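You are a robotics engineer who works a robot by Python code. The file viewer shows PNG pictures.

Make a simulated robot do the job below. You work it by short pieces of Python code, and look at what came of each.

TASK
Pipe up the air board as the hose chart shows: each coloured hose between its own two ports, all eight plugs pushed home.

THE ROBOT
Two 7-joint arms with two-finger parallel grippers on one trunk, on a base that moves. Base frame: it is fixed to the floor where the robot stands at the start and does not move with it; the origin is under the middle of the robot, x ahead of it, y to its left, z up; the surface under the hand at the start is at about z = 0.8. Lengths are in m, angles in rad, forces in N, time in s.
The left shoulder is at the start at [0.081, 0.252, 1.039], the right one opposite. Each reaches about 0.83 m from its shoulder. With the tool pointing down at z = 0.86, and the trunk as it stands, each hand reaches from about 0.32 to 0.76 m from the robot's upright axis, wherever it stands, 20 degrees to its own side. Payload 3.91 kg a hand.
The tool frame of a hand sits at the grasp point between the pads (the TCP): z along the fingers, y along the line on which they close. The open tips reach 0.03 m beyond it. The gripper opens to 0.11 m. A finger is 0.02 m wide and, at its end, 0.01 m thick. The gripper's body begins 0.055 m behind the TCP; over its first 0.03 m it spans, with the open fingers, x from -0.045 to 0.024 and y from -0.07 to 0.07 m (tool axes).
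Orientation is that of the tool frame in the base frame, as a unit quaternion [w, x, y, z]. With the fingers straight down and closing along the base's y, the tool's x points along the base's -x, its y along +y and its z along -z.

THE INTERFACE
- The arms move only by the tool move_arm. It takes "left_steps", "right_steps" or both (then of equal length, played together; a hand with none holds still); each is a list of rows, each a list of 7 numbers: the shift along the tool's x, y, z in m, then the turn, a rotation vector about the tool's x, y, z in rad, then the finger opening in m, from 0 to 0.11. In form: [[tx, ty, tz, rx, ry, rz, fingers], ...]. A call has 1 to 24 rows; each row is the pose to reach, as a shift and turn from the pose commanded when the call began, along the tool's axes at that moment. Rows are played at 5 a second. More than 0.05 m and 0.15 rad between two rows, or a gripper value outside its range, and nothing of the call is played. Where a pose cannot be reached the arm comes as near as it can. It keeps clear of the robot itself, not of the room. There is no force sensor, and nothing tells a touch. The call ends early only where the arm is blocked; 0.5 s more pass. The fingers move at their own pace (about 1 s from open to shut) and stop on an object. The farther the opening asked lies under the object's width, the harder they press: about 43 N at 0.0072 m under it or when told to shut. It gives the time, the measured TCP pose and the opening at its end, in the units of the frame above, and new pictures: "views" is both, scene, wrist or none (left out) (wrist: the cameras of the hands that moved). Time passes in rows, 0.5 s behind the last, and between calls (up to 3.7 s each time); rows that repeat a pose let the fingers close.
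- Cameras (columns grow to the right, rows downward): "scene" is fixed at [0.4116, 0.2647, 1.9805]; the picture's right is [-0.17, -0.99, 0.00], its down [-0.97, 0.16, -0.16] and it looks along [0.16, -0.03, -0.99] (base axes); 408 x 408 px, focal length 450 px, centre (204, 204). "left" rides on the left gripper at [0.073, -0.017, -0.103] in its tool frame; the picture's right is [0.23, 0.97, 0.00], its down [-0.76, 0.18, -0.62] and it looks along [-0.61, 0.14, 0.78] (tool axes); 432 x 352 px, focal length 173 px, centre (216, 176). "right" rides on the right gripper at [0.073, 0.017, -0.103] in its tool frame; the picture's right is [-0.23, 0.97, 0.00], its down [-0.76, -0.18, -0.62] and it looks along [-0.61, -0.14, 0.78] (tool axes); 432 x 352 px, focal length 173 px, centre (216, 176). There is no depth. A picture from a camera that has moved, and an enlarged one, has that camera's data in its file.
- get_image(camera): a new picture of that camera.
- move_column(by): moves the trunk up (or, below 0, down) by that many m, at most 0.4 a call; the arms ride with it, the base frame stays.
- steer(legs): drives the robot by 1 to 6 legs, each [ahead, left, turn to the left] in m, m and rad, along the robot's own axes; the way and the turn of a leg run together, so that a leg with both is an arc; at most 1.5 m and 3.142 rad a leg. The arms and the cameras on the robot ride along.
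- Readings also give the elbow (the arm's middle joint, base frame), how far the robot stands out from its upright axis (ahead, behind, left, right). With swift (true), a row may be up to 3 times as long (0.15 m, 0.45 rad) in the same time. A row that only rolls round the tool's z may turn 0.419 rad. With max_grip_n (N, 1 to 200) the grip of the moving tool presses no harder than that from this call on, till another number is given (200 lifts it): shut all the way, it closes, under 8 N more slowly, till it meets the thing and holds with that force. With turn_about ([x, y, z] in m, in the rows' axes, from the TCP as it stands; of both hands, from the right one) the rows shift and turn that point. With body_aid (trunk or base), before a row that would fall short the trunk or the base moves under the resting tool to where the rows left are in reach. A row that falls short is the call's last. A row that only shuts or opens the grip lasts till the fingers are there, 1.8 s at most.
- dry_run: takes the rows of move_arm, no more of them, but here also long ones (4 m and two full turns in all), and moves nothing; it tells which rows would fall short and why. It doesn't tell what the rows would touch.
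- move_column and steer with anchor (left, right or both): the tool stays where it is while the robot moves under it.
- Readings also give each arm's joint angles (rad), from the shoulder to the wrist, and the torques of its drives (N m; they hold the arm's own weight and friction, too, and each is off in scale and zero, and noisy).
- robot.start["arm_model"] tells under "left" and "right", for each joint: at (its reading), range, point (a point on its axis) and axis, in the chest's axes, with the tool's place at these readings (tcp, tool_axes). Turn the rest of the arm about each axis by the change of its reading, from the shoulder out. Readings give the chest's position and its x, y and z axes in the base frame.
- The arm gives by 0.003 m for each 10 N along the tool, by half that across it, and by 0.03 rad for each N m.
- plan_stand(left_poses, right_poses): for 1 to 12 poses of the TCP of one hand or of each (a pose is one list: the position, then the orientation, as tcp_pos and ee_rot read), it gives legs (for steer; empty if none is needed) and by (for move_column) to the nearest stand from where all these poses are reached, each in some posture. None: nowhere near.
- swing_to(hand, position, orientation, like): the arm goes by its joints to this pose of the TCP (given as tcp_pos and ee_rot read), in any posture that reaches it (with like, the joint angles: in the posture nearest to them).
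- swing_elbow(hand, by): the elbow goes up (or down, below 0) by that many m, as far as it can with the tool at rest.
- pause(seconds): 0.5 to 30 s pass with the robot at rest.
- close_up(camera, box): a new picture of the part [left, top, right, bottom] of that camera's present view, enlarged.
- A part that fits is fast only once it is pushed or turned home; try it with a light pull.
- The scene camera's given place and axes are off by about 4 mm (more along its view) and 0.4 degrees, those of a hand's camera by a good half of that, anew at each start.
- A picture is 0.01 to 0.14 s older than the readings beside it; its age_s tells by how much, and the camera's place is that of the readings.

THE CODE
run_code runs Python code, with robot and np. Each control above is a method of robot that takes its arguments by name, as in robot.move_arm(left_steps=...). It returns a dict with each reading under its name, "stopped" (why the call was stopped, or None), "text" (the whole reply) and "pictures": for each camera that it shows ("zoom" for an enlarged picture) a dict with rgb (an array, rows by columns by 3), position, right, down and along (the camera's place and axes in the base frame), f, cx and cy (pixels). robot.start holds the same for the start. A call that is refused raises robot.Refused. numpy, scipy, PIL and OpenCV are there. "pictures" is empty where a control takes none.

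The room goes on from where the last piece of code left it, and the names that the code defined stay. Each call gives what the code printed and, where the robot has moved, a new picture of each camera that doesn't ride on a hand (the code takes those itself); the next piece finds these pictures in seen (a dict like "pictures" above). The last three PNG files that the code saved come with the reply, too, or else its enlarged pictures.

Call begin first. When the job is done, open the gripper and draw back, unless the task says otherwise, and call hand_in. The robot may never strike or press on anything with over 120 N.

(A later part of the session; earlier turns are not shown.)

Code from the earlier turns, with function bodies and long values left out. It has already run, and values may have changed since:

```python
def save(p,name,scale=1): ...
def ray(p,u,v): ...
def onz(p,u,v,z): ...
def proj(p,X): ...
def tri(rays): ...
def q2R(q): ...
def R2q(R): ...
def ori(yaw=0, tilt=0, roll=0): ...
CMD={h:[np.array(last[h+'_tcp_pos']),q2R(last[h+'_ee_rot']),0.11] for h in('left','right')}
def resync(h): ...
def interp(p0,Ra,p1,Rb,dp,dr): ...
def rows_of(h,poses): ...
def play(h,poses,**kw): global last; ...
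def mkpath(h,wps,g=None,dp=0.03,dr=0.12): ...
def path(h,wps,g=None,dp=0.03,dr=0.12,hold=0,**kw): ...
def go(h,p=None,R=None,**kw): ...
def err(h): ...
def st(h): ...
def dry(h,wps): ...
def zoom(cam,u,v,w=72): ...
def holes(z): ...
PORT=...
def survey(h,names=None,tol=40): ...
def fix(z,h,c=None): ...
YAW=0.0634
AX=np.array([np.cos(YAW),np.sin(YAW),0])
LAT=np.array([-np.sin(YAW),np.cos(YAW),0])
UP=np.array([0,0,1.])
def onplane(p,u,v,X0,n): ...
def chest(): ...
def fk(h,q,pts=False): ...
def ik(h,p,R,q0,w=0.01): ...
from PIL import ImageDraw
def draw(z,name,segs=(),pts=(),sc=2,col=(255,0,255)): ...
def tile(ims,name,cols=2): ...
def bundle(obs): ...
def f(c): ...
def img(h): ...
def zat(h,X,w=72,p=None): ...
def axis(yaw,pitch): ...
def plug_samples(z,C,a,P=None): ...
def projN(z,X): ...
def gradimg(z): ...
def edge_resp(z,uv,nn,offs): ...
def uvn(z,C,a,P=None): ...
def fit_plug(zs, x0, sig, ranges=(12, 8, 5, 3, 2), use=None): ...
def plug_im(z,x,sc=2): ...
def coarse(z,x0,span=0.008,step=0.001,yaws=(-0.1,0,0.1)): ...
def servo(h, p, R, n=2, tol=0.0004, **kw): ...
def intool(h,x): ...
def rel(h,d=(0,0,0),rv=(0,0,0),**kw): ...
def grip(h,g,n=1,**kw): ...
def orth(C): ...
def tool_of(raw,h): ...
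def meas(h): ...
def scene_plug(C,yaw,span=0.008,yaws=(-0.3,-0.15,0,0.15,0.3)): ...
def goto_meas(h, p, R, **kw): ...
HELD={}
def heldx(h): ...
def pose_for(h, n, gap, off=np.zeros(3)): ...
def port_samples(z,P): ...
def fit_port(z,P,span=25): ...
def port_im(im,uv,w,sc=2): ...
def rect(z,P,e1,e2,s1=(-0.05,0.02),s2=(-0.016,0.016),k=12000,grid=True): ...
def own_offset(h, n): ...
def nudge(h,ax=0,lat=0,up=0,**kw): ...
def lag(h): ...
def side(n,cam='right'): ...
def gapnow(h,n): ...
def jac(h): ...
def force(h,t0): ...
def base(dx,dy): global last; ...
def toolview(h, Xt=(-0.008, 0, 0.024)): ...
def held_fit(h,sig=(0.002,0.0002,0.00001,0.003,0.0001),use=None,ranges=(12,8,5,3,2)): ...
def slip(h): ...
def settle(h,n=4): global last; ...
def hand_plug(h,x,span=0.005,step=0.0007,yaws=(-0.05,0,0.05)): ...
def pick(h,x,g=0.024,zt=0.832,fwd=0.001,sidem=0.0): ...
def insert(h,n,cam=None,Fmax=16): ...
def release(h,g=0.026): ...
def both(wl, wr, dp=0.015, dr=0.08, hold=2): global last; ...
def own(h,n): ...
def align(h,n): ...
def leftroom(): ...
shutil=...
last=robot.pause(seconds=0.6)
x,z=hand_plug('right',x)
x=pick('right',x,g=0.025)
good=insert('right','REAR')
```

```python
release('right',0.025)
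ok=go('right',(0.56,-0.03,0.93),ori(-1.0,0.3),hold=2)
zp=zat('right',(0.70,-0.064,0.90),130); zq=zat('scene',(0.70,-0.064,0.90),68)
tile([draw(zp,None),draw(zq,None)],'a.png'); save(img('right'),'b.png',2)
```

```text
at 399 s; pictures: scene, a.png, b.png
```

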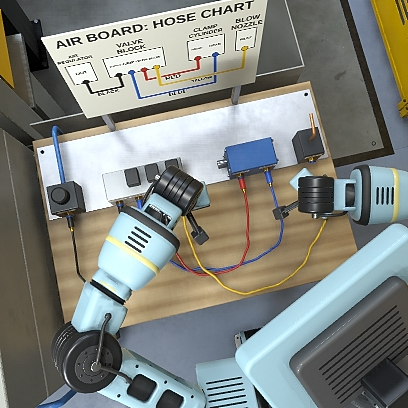

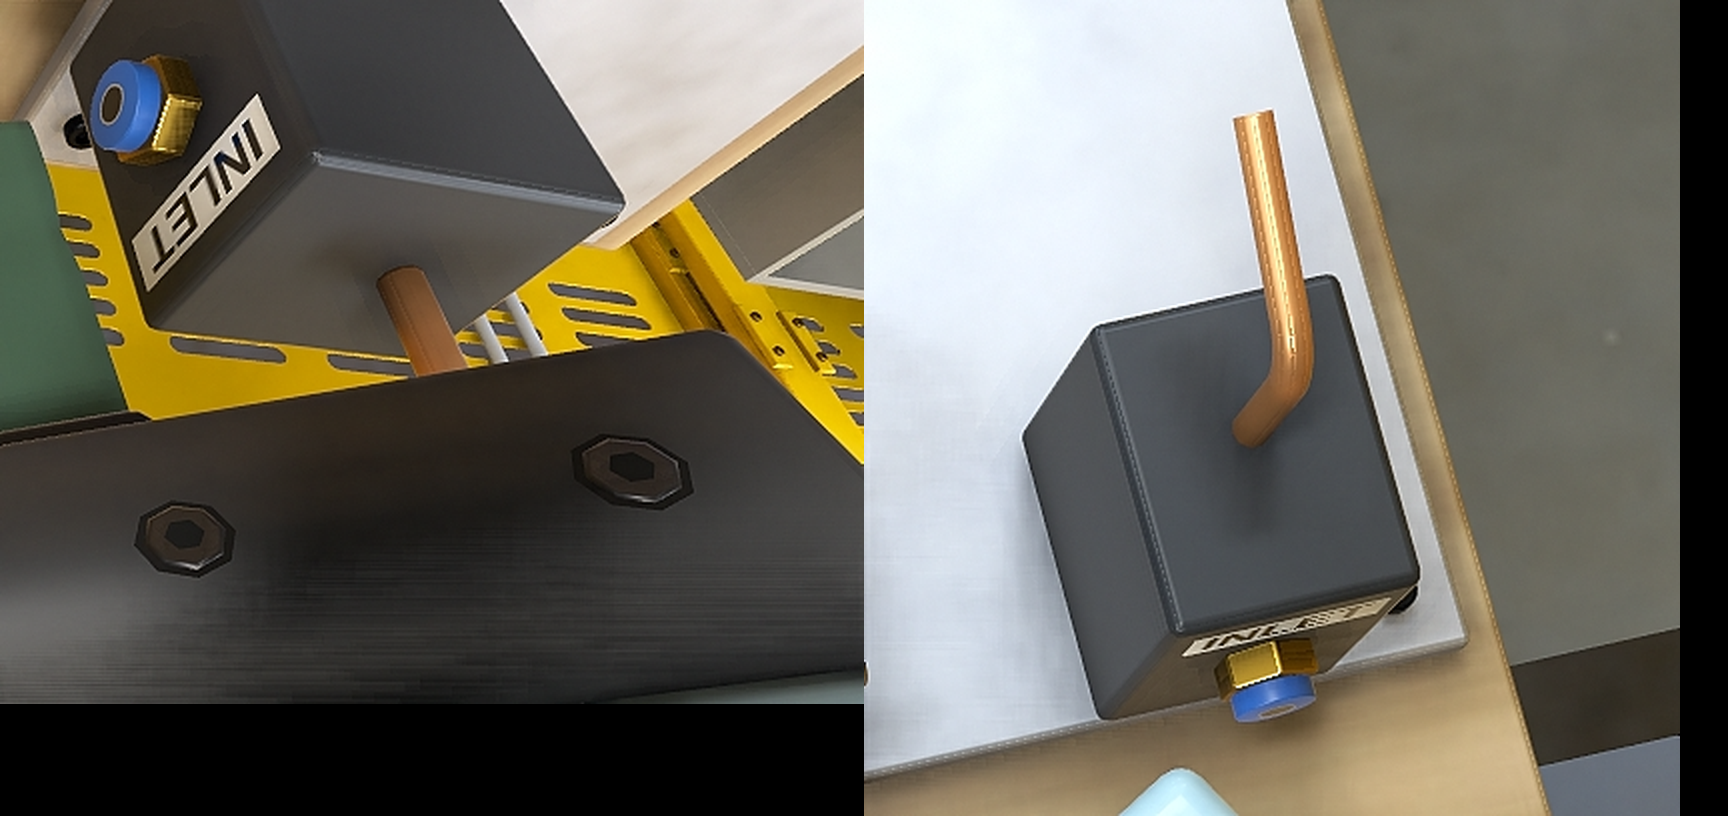

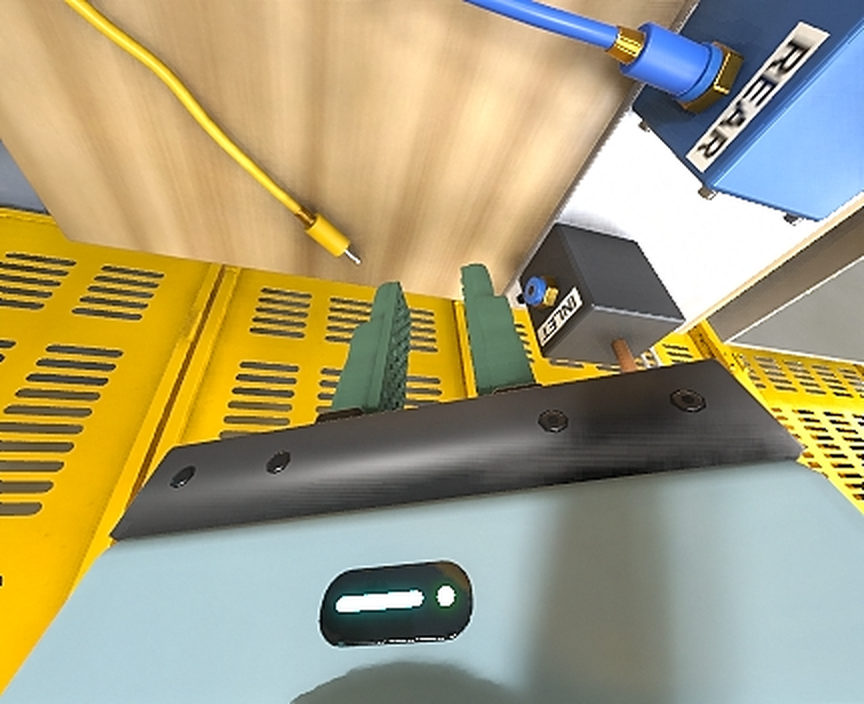

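```python
print('pipe base',onz(zq,(1250-864)/2,430/2,0.882))
pr=img('right'); C=onz(pr,328/2,235/2,0.8075); T=onz(pr,359/2,263/2,0.8075); yw=np.arctan2(*(T-C)[[1,0]]); print(C,yw)
go('right',(C[0],C[1],0.89),ori(yw),g=0.025,hold=2)
x,z=hand_plug('right',[*C,yw,0],0.007,0.0008,(-0.12,-0.06,0,0.06,0.12)); print(x)
assert np.linalg.norm(x[:3]-C)<0.007
x=pick('right',x,g=0.025)
if x is not None:
    shutil.copy('a.png','b.png')
    p,R=pose_for('right','INLET',0.015)
    ok=path('right',[(CMD['right'][0]+np.array([0.005,0.0,0.042]),None),((0.57,-0.075,0.876),ori(-0.1)),(p,R)],dp=0.012,dr=0.08,hold=3); st('right')
    r,im=held_fit('right',(0.002,0.0002,0.0003,0.003,0.02)); print(r); HELD['right']=r
    if ok: m=align('right','INLET')
```

```text
pipe base [ 0.7009 -0.0639  0.882 ]
[ 0.5169 -0.0935  0.8075] -0.6429442013245404
[ 0.5162 -0.0944  0.8078 -0.6235 -0.0266]
mid [ 0.5162 -0.0936  0.8075 -0.622  -0.0152] (array([-0.0016, -0.0001,  0.0396]), array([-0.9998,  0.0014,  0.0182]))
low [ 0.5153 -0.0937  0.8075 -0.6229 -0.0151] [0.0003 0.0003 0.0228] [-0.9999  0.0005  0.0156] [ 0.5153 -0.0942  0.8303]
width 0.0133
held (array([ 0.0003, -0.0002,  0.0227]), array([-1.    ,  0.0016,  0.0088]))
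right t 408.6 p [ 0.6043 -0.0681  0.8724] err mm [0.  0.4 0.6] rot [-0.0015  0.0016 -0.0042] g 0.0133 q [2.225, 0.353, -1.658, 1.489, -1.496, 1.517, -2.073] elb [0.4449, -0.3325, 1.0761]
(array([ 0.0002, -0.0002,  0.0226]), array([-0.9999,  0.001 ,  0.015 ]))
INLET pose [-15.1   0.3   0.5] pic [-15.1   0.6   2.1] use [-15.1   0.6   1.3] pts 26 yaw,pitch err [-0.004 -0.008]
INLET pose [-6.9 -0.2 -0.6] pic [-6.9  0.9  0.9] use [-6.9  0.9  0.2] pts 15 yaw,pitch err [-0.005 -0.007]
INLET pose [-3.7 -1.9 -1.1] pic [-3.7 -1.2 -3. ] use [-3.7 -1.2 -2. ] pts 12 yaw,pitch err [-0.006 -0.009]
at 412 s; pictures: scene, b.png, a.png
```

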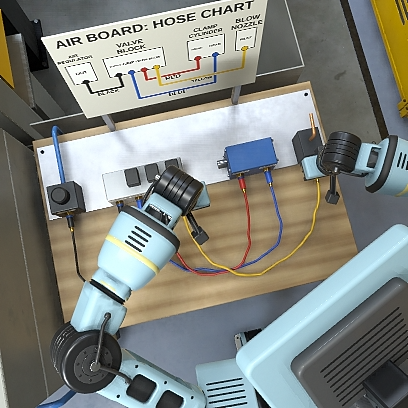

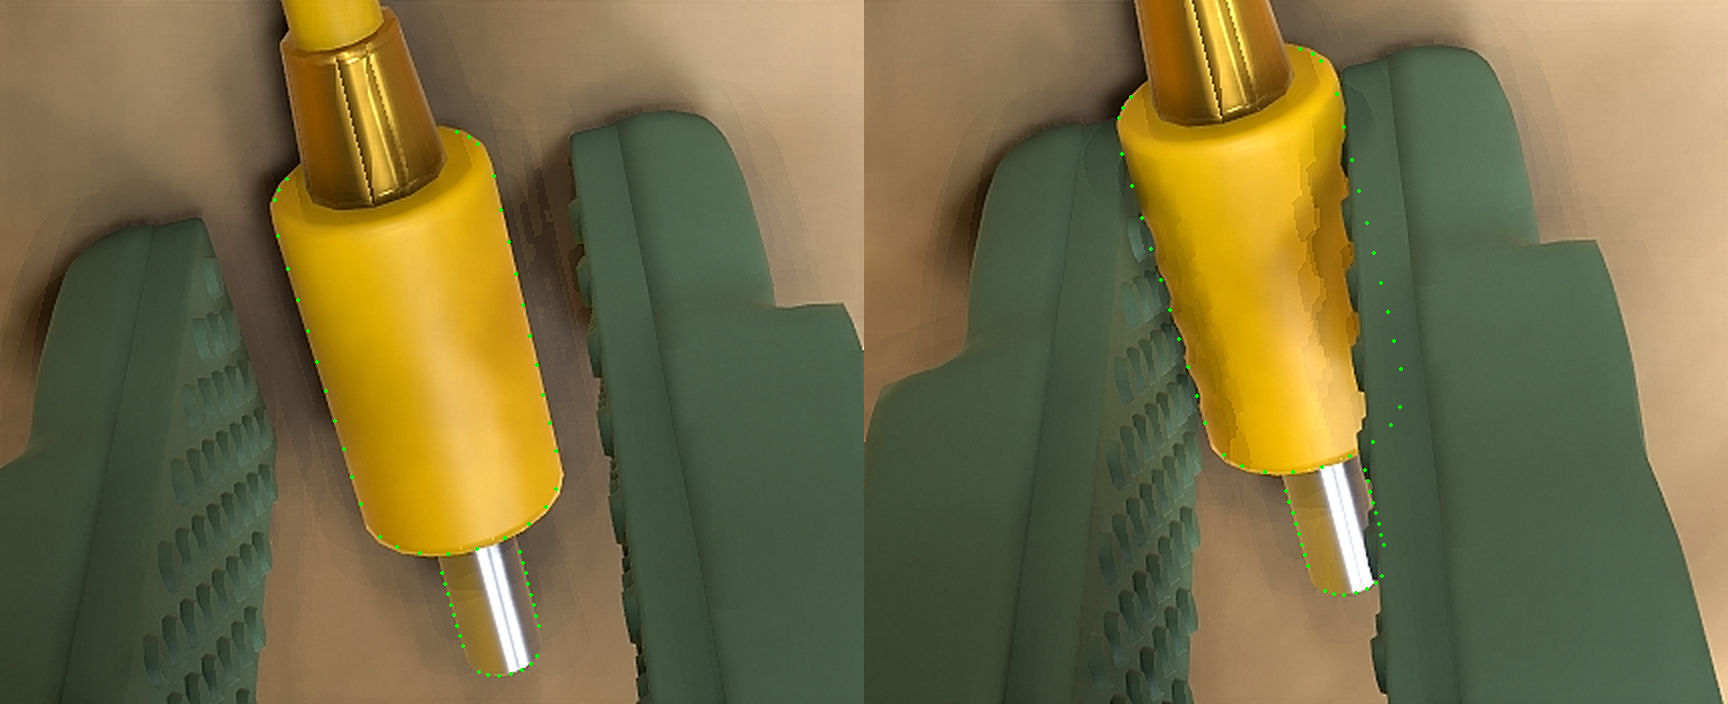

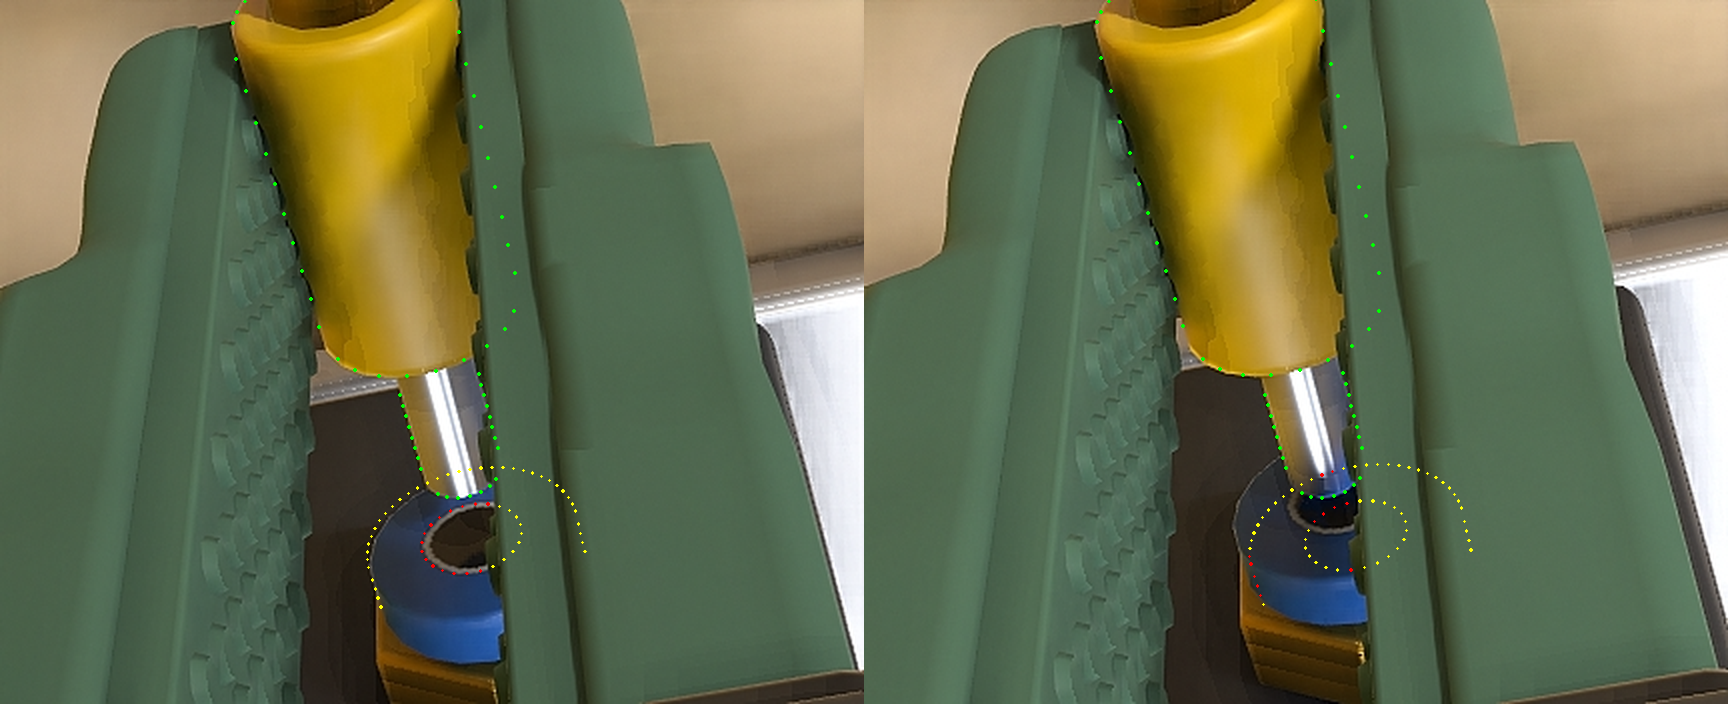

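```python
nudge('right',0,0.0001,0.0002,hold=1)
good=insert('right','INLET'); print(good)
```

```text
0 lag [-3.9  0.8  1.7] depth [-0.5 -0.6  0.1] F [ 7.   0.7 -2. ] slip [ 0. -0. -0.]
1 lag [-2.1  0.3  1.3] depth [ 5.5 -1.  -0.1] F [ 2.5 -0.3 -2.9] slip [ 0. -0. -0.]
2 lag [-3.1  1.7  1.6] depth [8.3 0.3 0.1] F [ 8.1  0.6 -1.2] slip [ 0. -0. -0.]
3 lag [-5.1  0.3  3. ] depth [ 9.2 -1.1  1.4] F [11.9  2.  -3. ] slip [ 0. -0. -0.]
4 lag [-3.3 -0.2  0.8] depth [14.1 -1.5 -0.7] F [11.6  1.  -4.3] slip [-0. -0. -0.]
5 lag [-5.4 -0.   3.3] depth [14.9 -1.4  1.6] F [17.6  2.3 -4.1] slip [ 0.1 -0.  -0. ]
pull: lag [2.  1.  1.2] depth [14.3 -0.4  0. ] F [-4.   0.3 -2.5] slip [ 0.1 -0.  -0. ]
rest: lag [-1.9  0.7  1.7] depth [13.8 -0.7  0.3] F [ 2.2  0.7 -2.4]
True
at 420 s; pictures: scene, a.png
```

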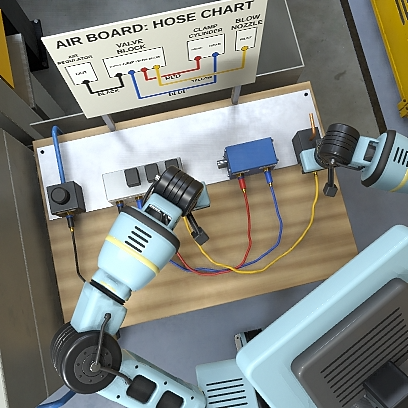

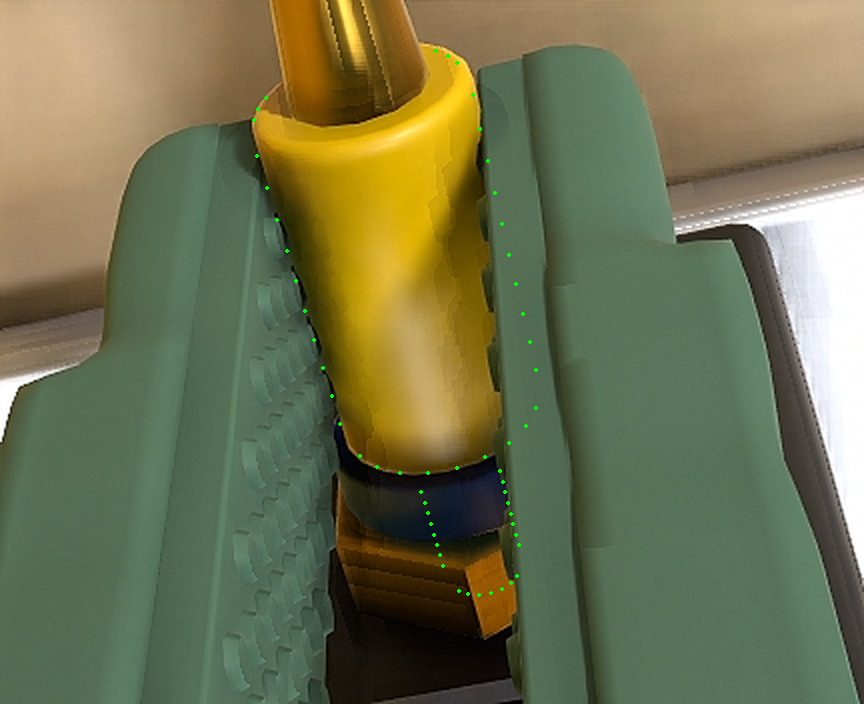

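```python
t0=np.array(last['right_joint torques'])
nudge('right',0.007,dp=0.002,hold=2); print(lag('right'),gapnow('right','INLET'),force('right',t0))
nudge('right',-0.0065,dp=0.003,hold=1)
release('right',0.025)
go('right',(0.50,-0.12,1.0),ori(0),hold=1)
go('left',(0.47,0.24,1.03),ori(0.3),hold=1); leftroom()
last=robot.steer(legs=[[-0.12,-0.04,0.0]]); print(last['stopped'],last['robot x, y, heading']); leftroom()
last=robot.pause(seconds=0.6); resync('left'); resync('right')
ims=[]
for n in PORT:
    z=zat('scene',PORT[n]-AX*0.01,68); im=rect(z,PORT[n],AX,LAT,s1=(-0.045,0.022),s2=(-0.014,0.014),k=9000,grid=False); ImageDraw.Draw(im).text((4,4),n,fill=(255,255,255)); ims.append(im)
tile(ims,'a.png'); save(zat('scene',(0.56,0.25,0.81),310),'c.png',2)
```

```text
[-8.   1.4  3.1] [14.3  0.1  1.3] [20.3  3.5 -2.4]
left extent 0.555 [0.2756, 0.4803, 1.2536]
None [-0.074, -0.033, -0.004]
left extent 0.516 [0.1543, 0.4388, 1.2545]
at 430 s; pictures: scene, a.png, c.png
```

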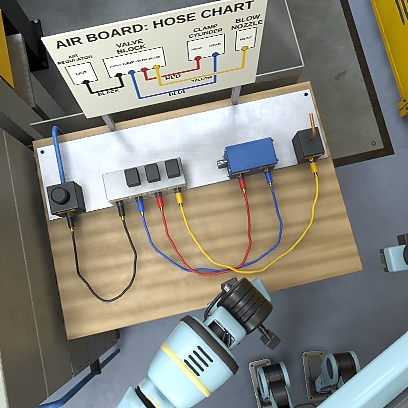

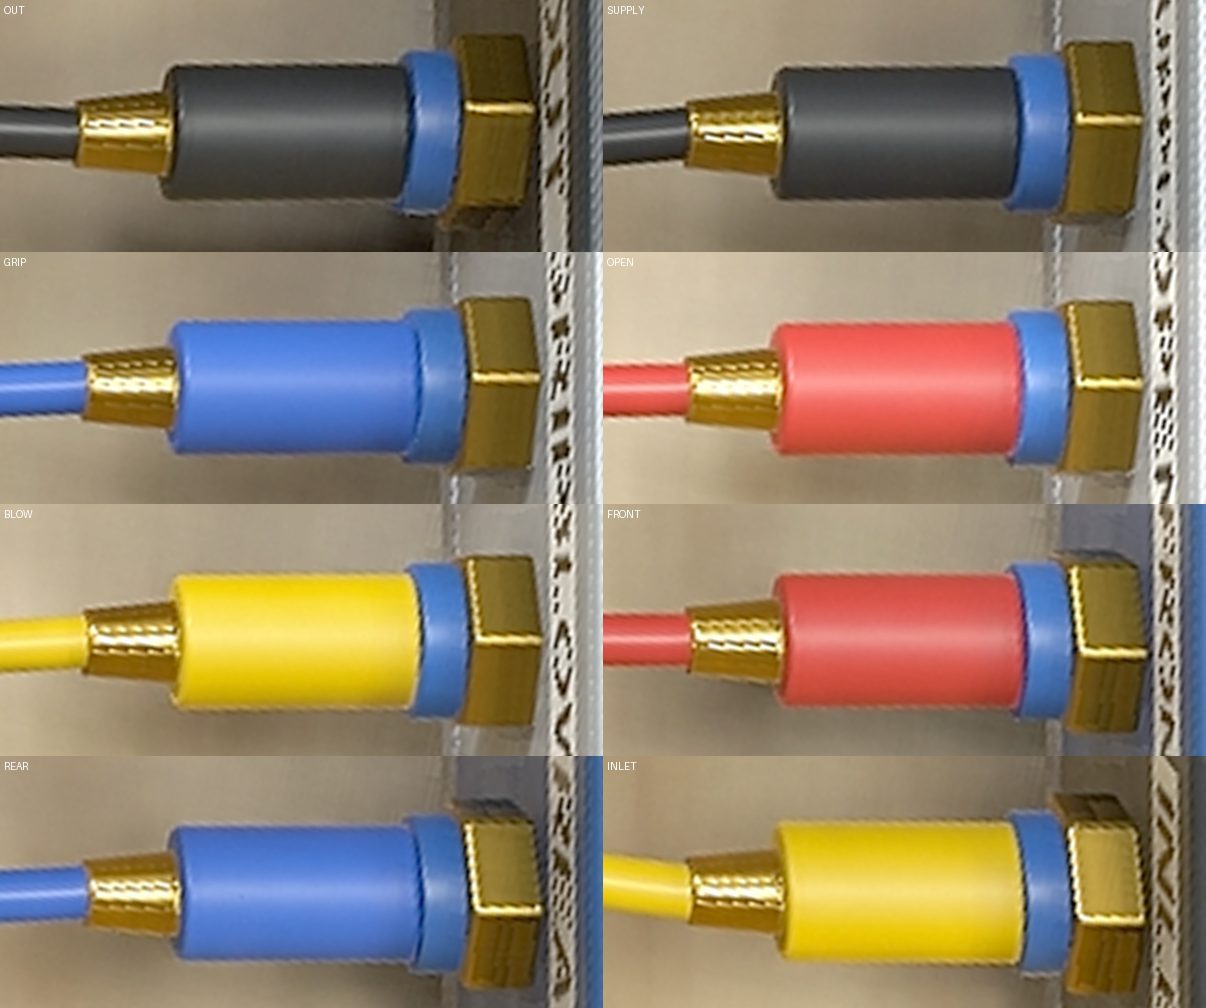

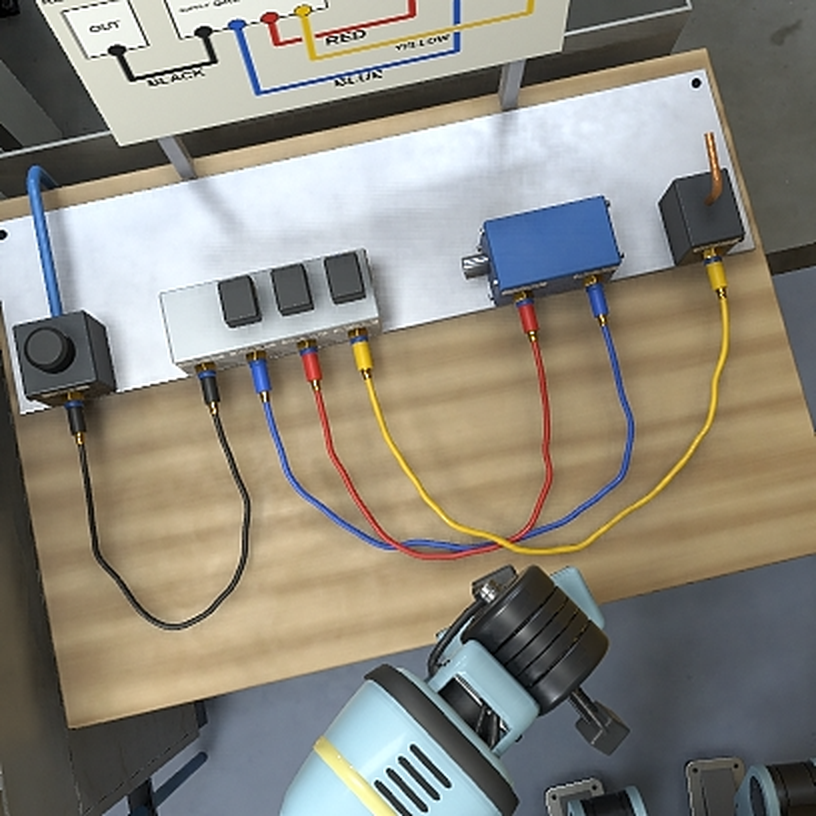

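```python
grip('left',0.11); grip('right',0.11)
last=robot.pause(seconds=5); print(last['left_grip_width'],last['right_grip_width'],last['left_tcp_pos'],last['right_tcp_pos'])
ims=[]
for n in PORT:
    z=zat('scene',PORT[n]-AX*0.01,68); im=rect(z,PORT[n],AX,LAT,s1=(-0.045,0.022),s2=(-0.014,0.014),k=7000,grid=False); ImageDraw.Draw(im).text((4,4),n,fill=(255,255,255)); ims.append(im)
tile(ims,'a.png')
```

```text
0.1101 0.11 [0.3491, 0.201, 1.0296] [0.3808, -0.1594, 1.0004]
at 438 s; pictures: scene, a.png
```

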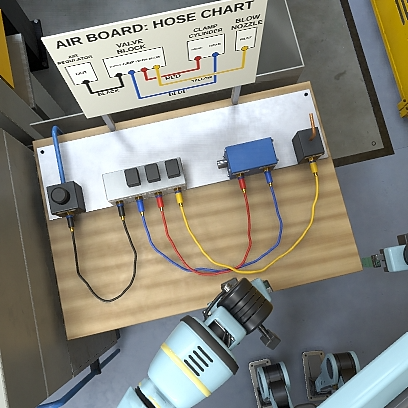

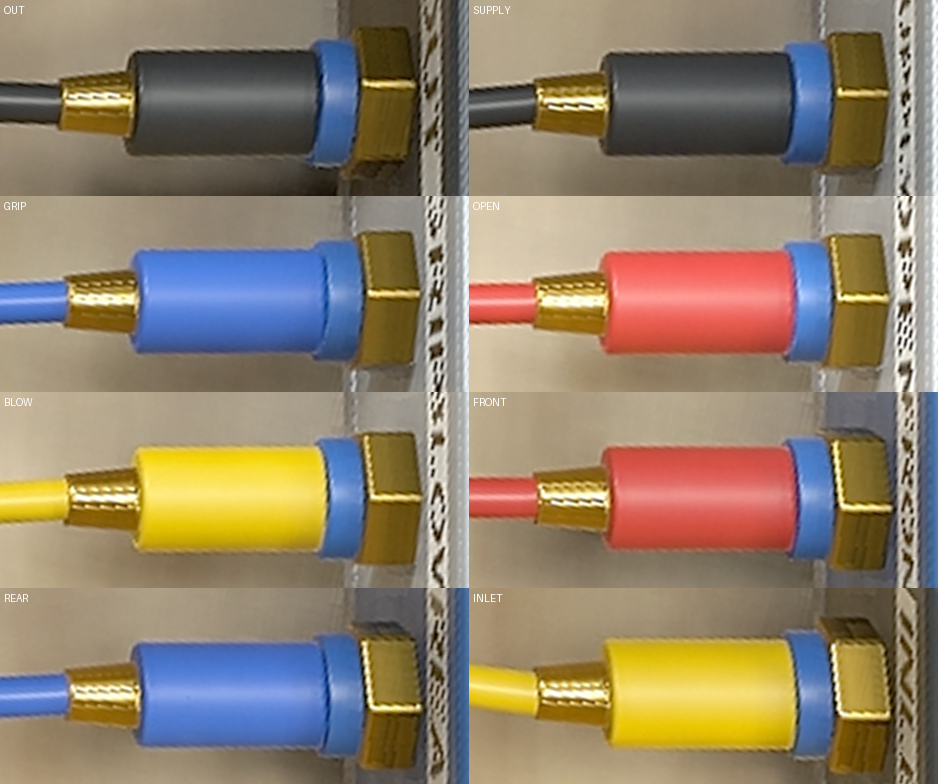

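Request:
hand_in()

```text
Handed in.
```

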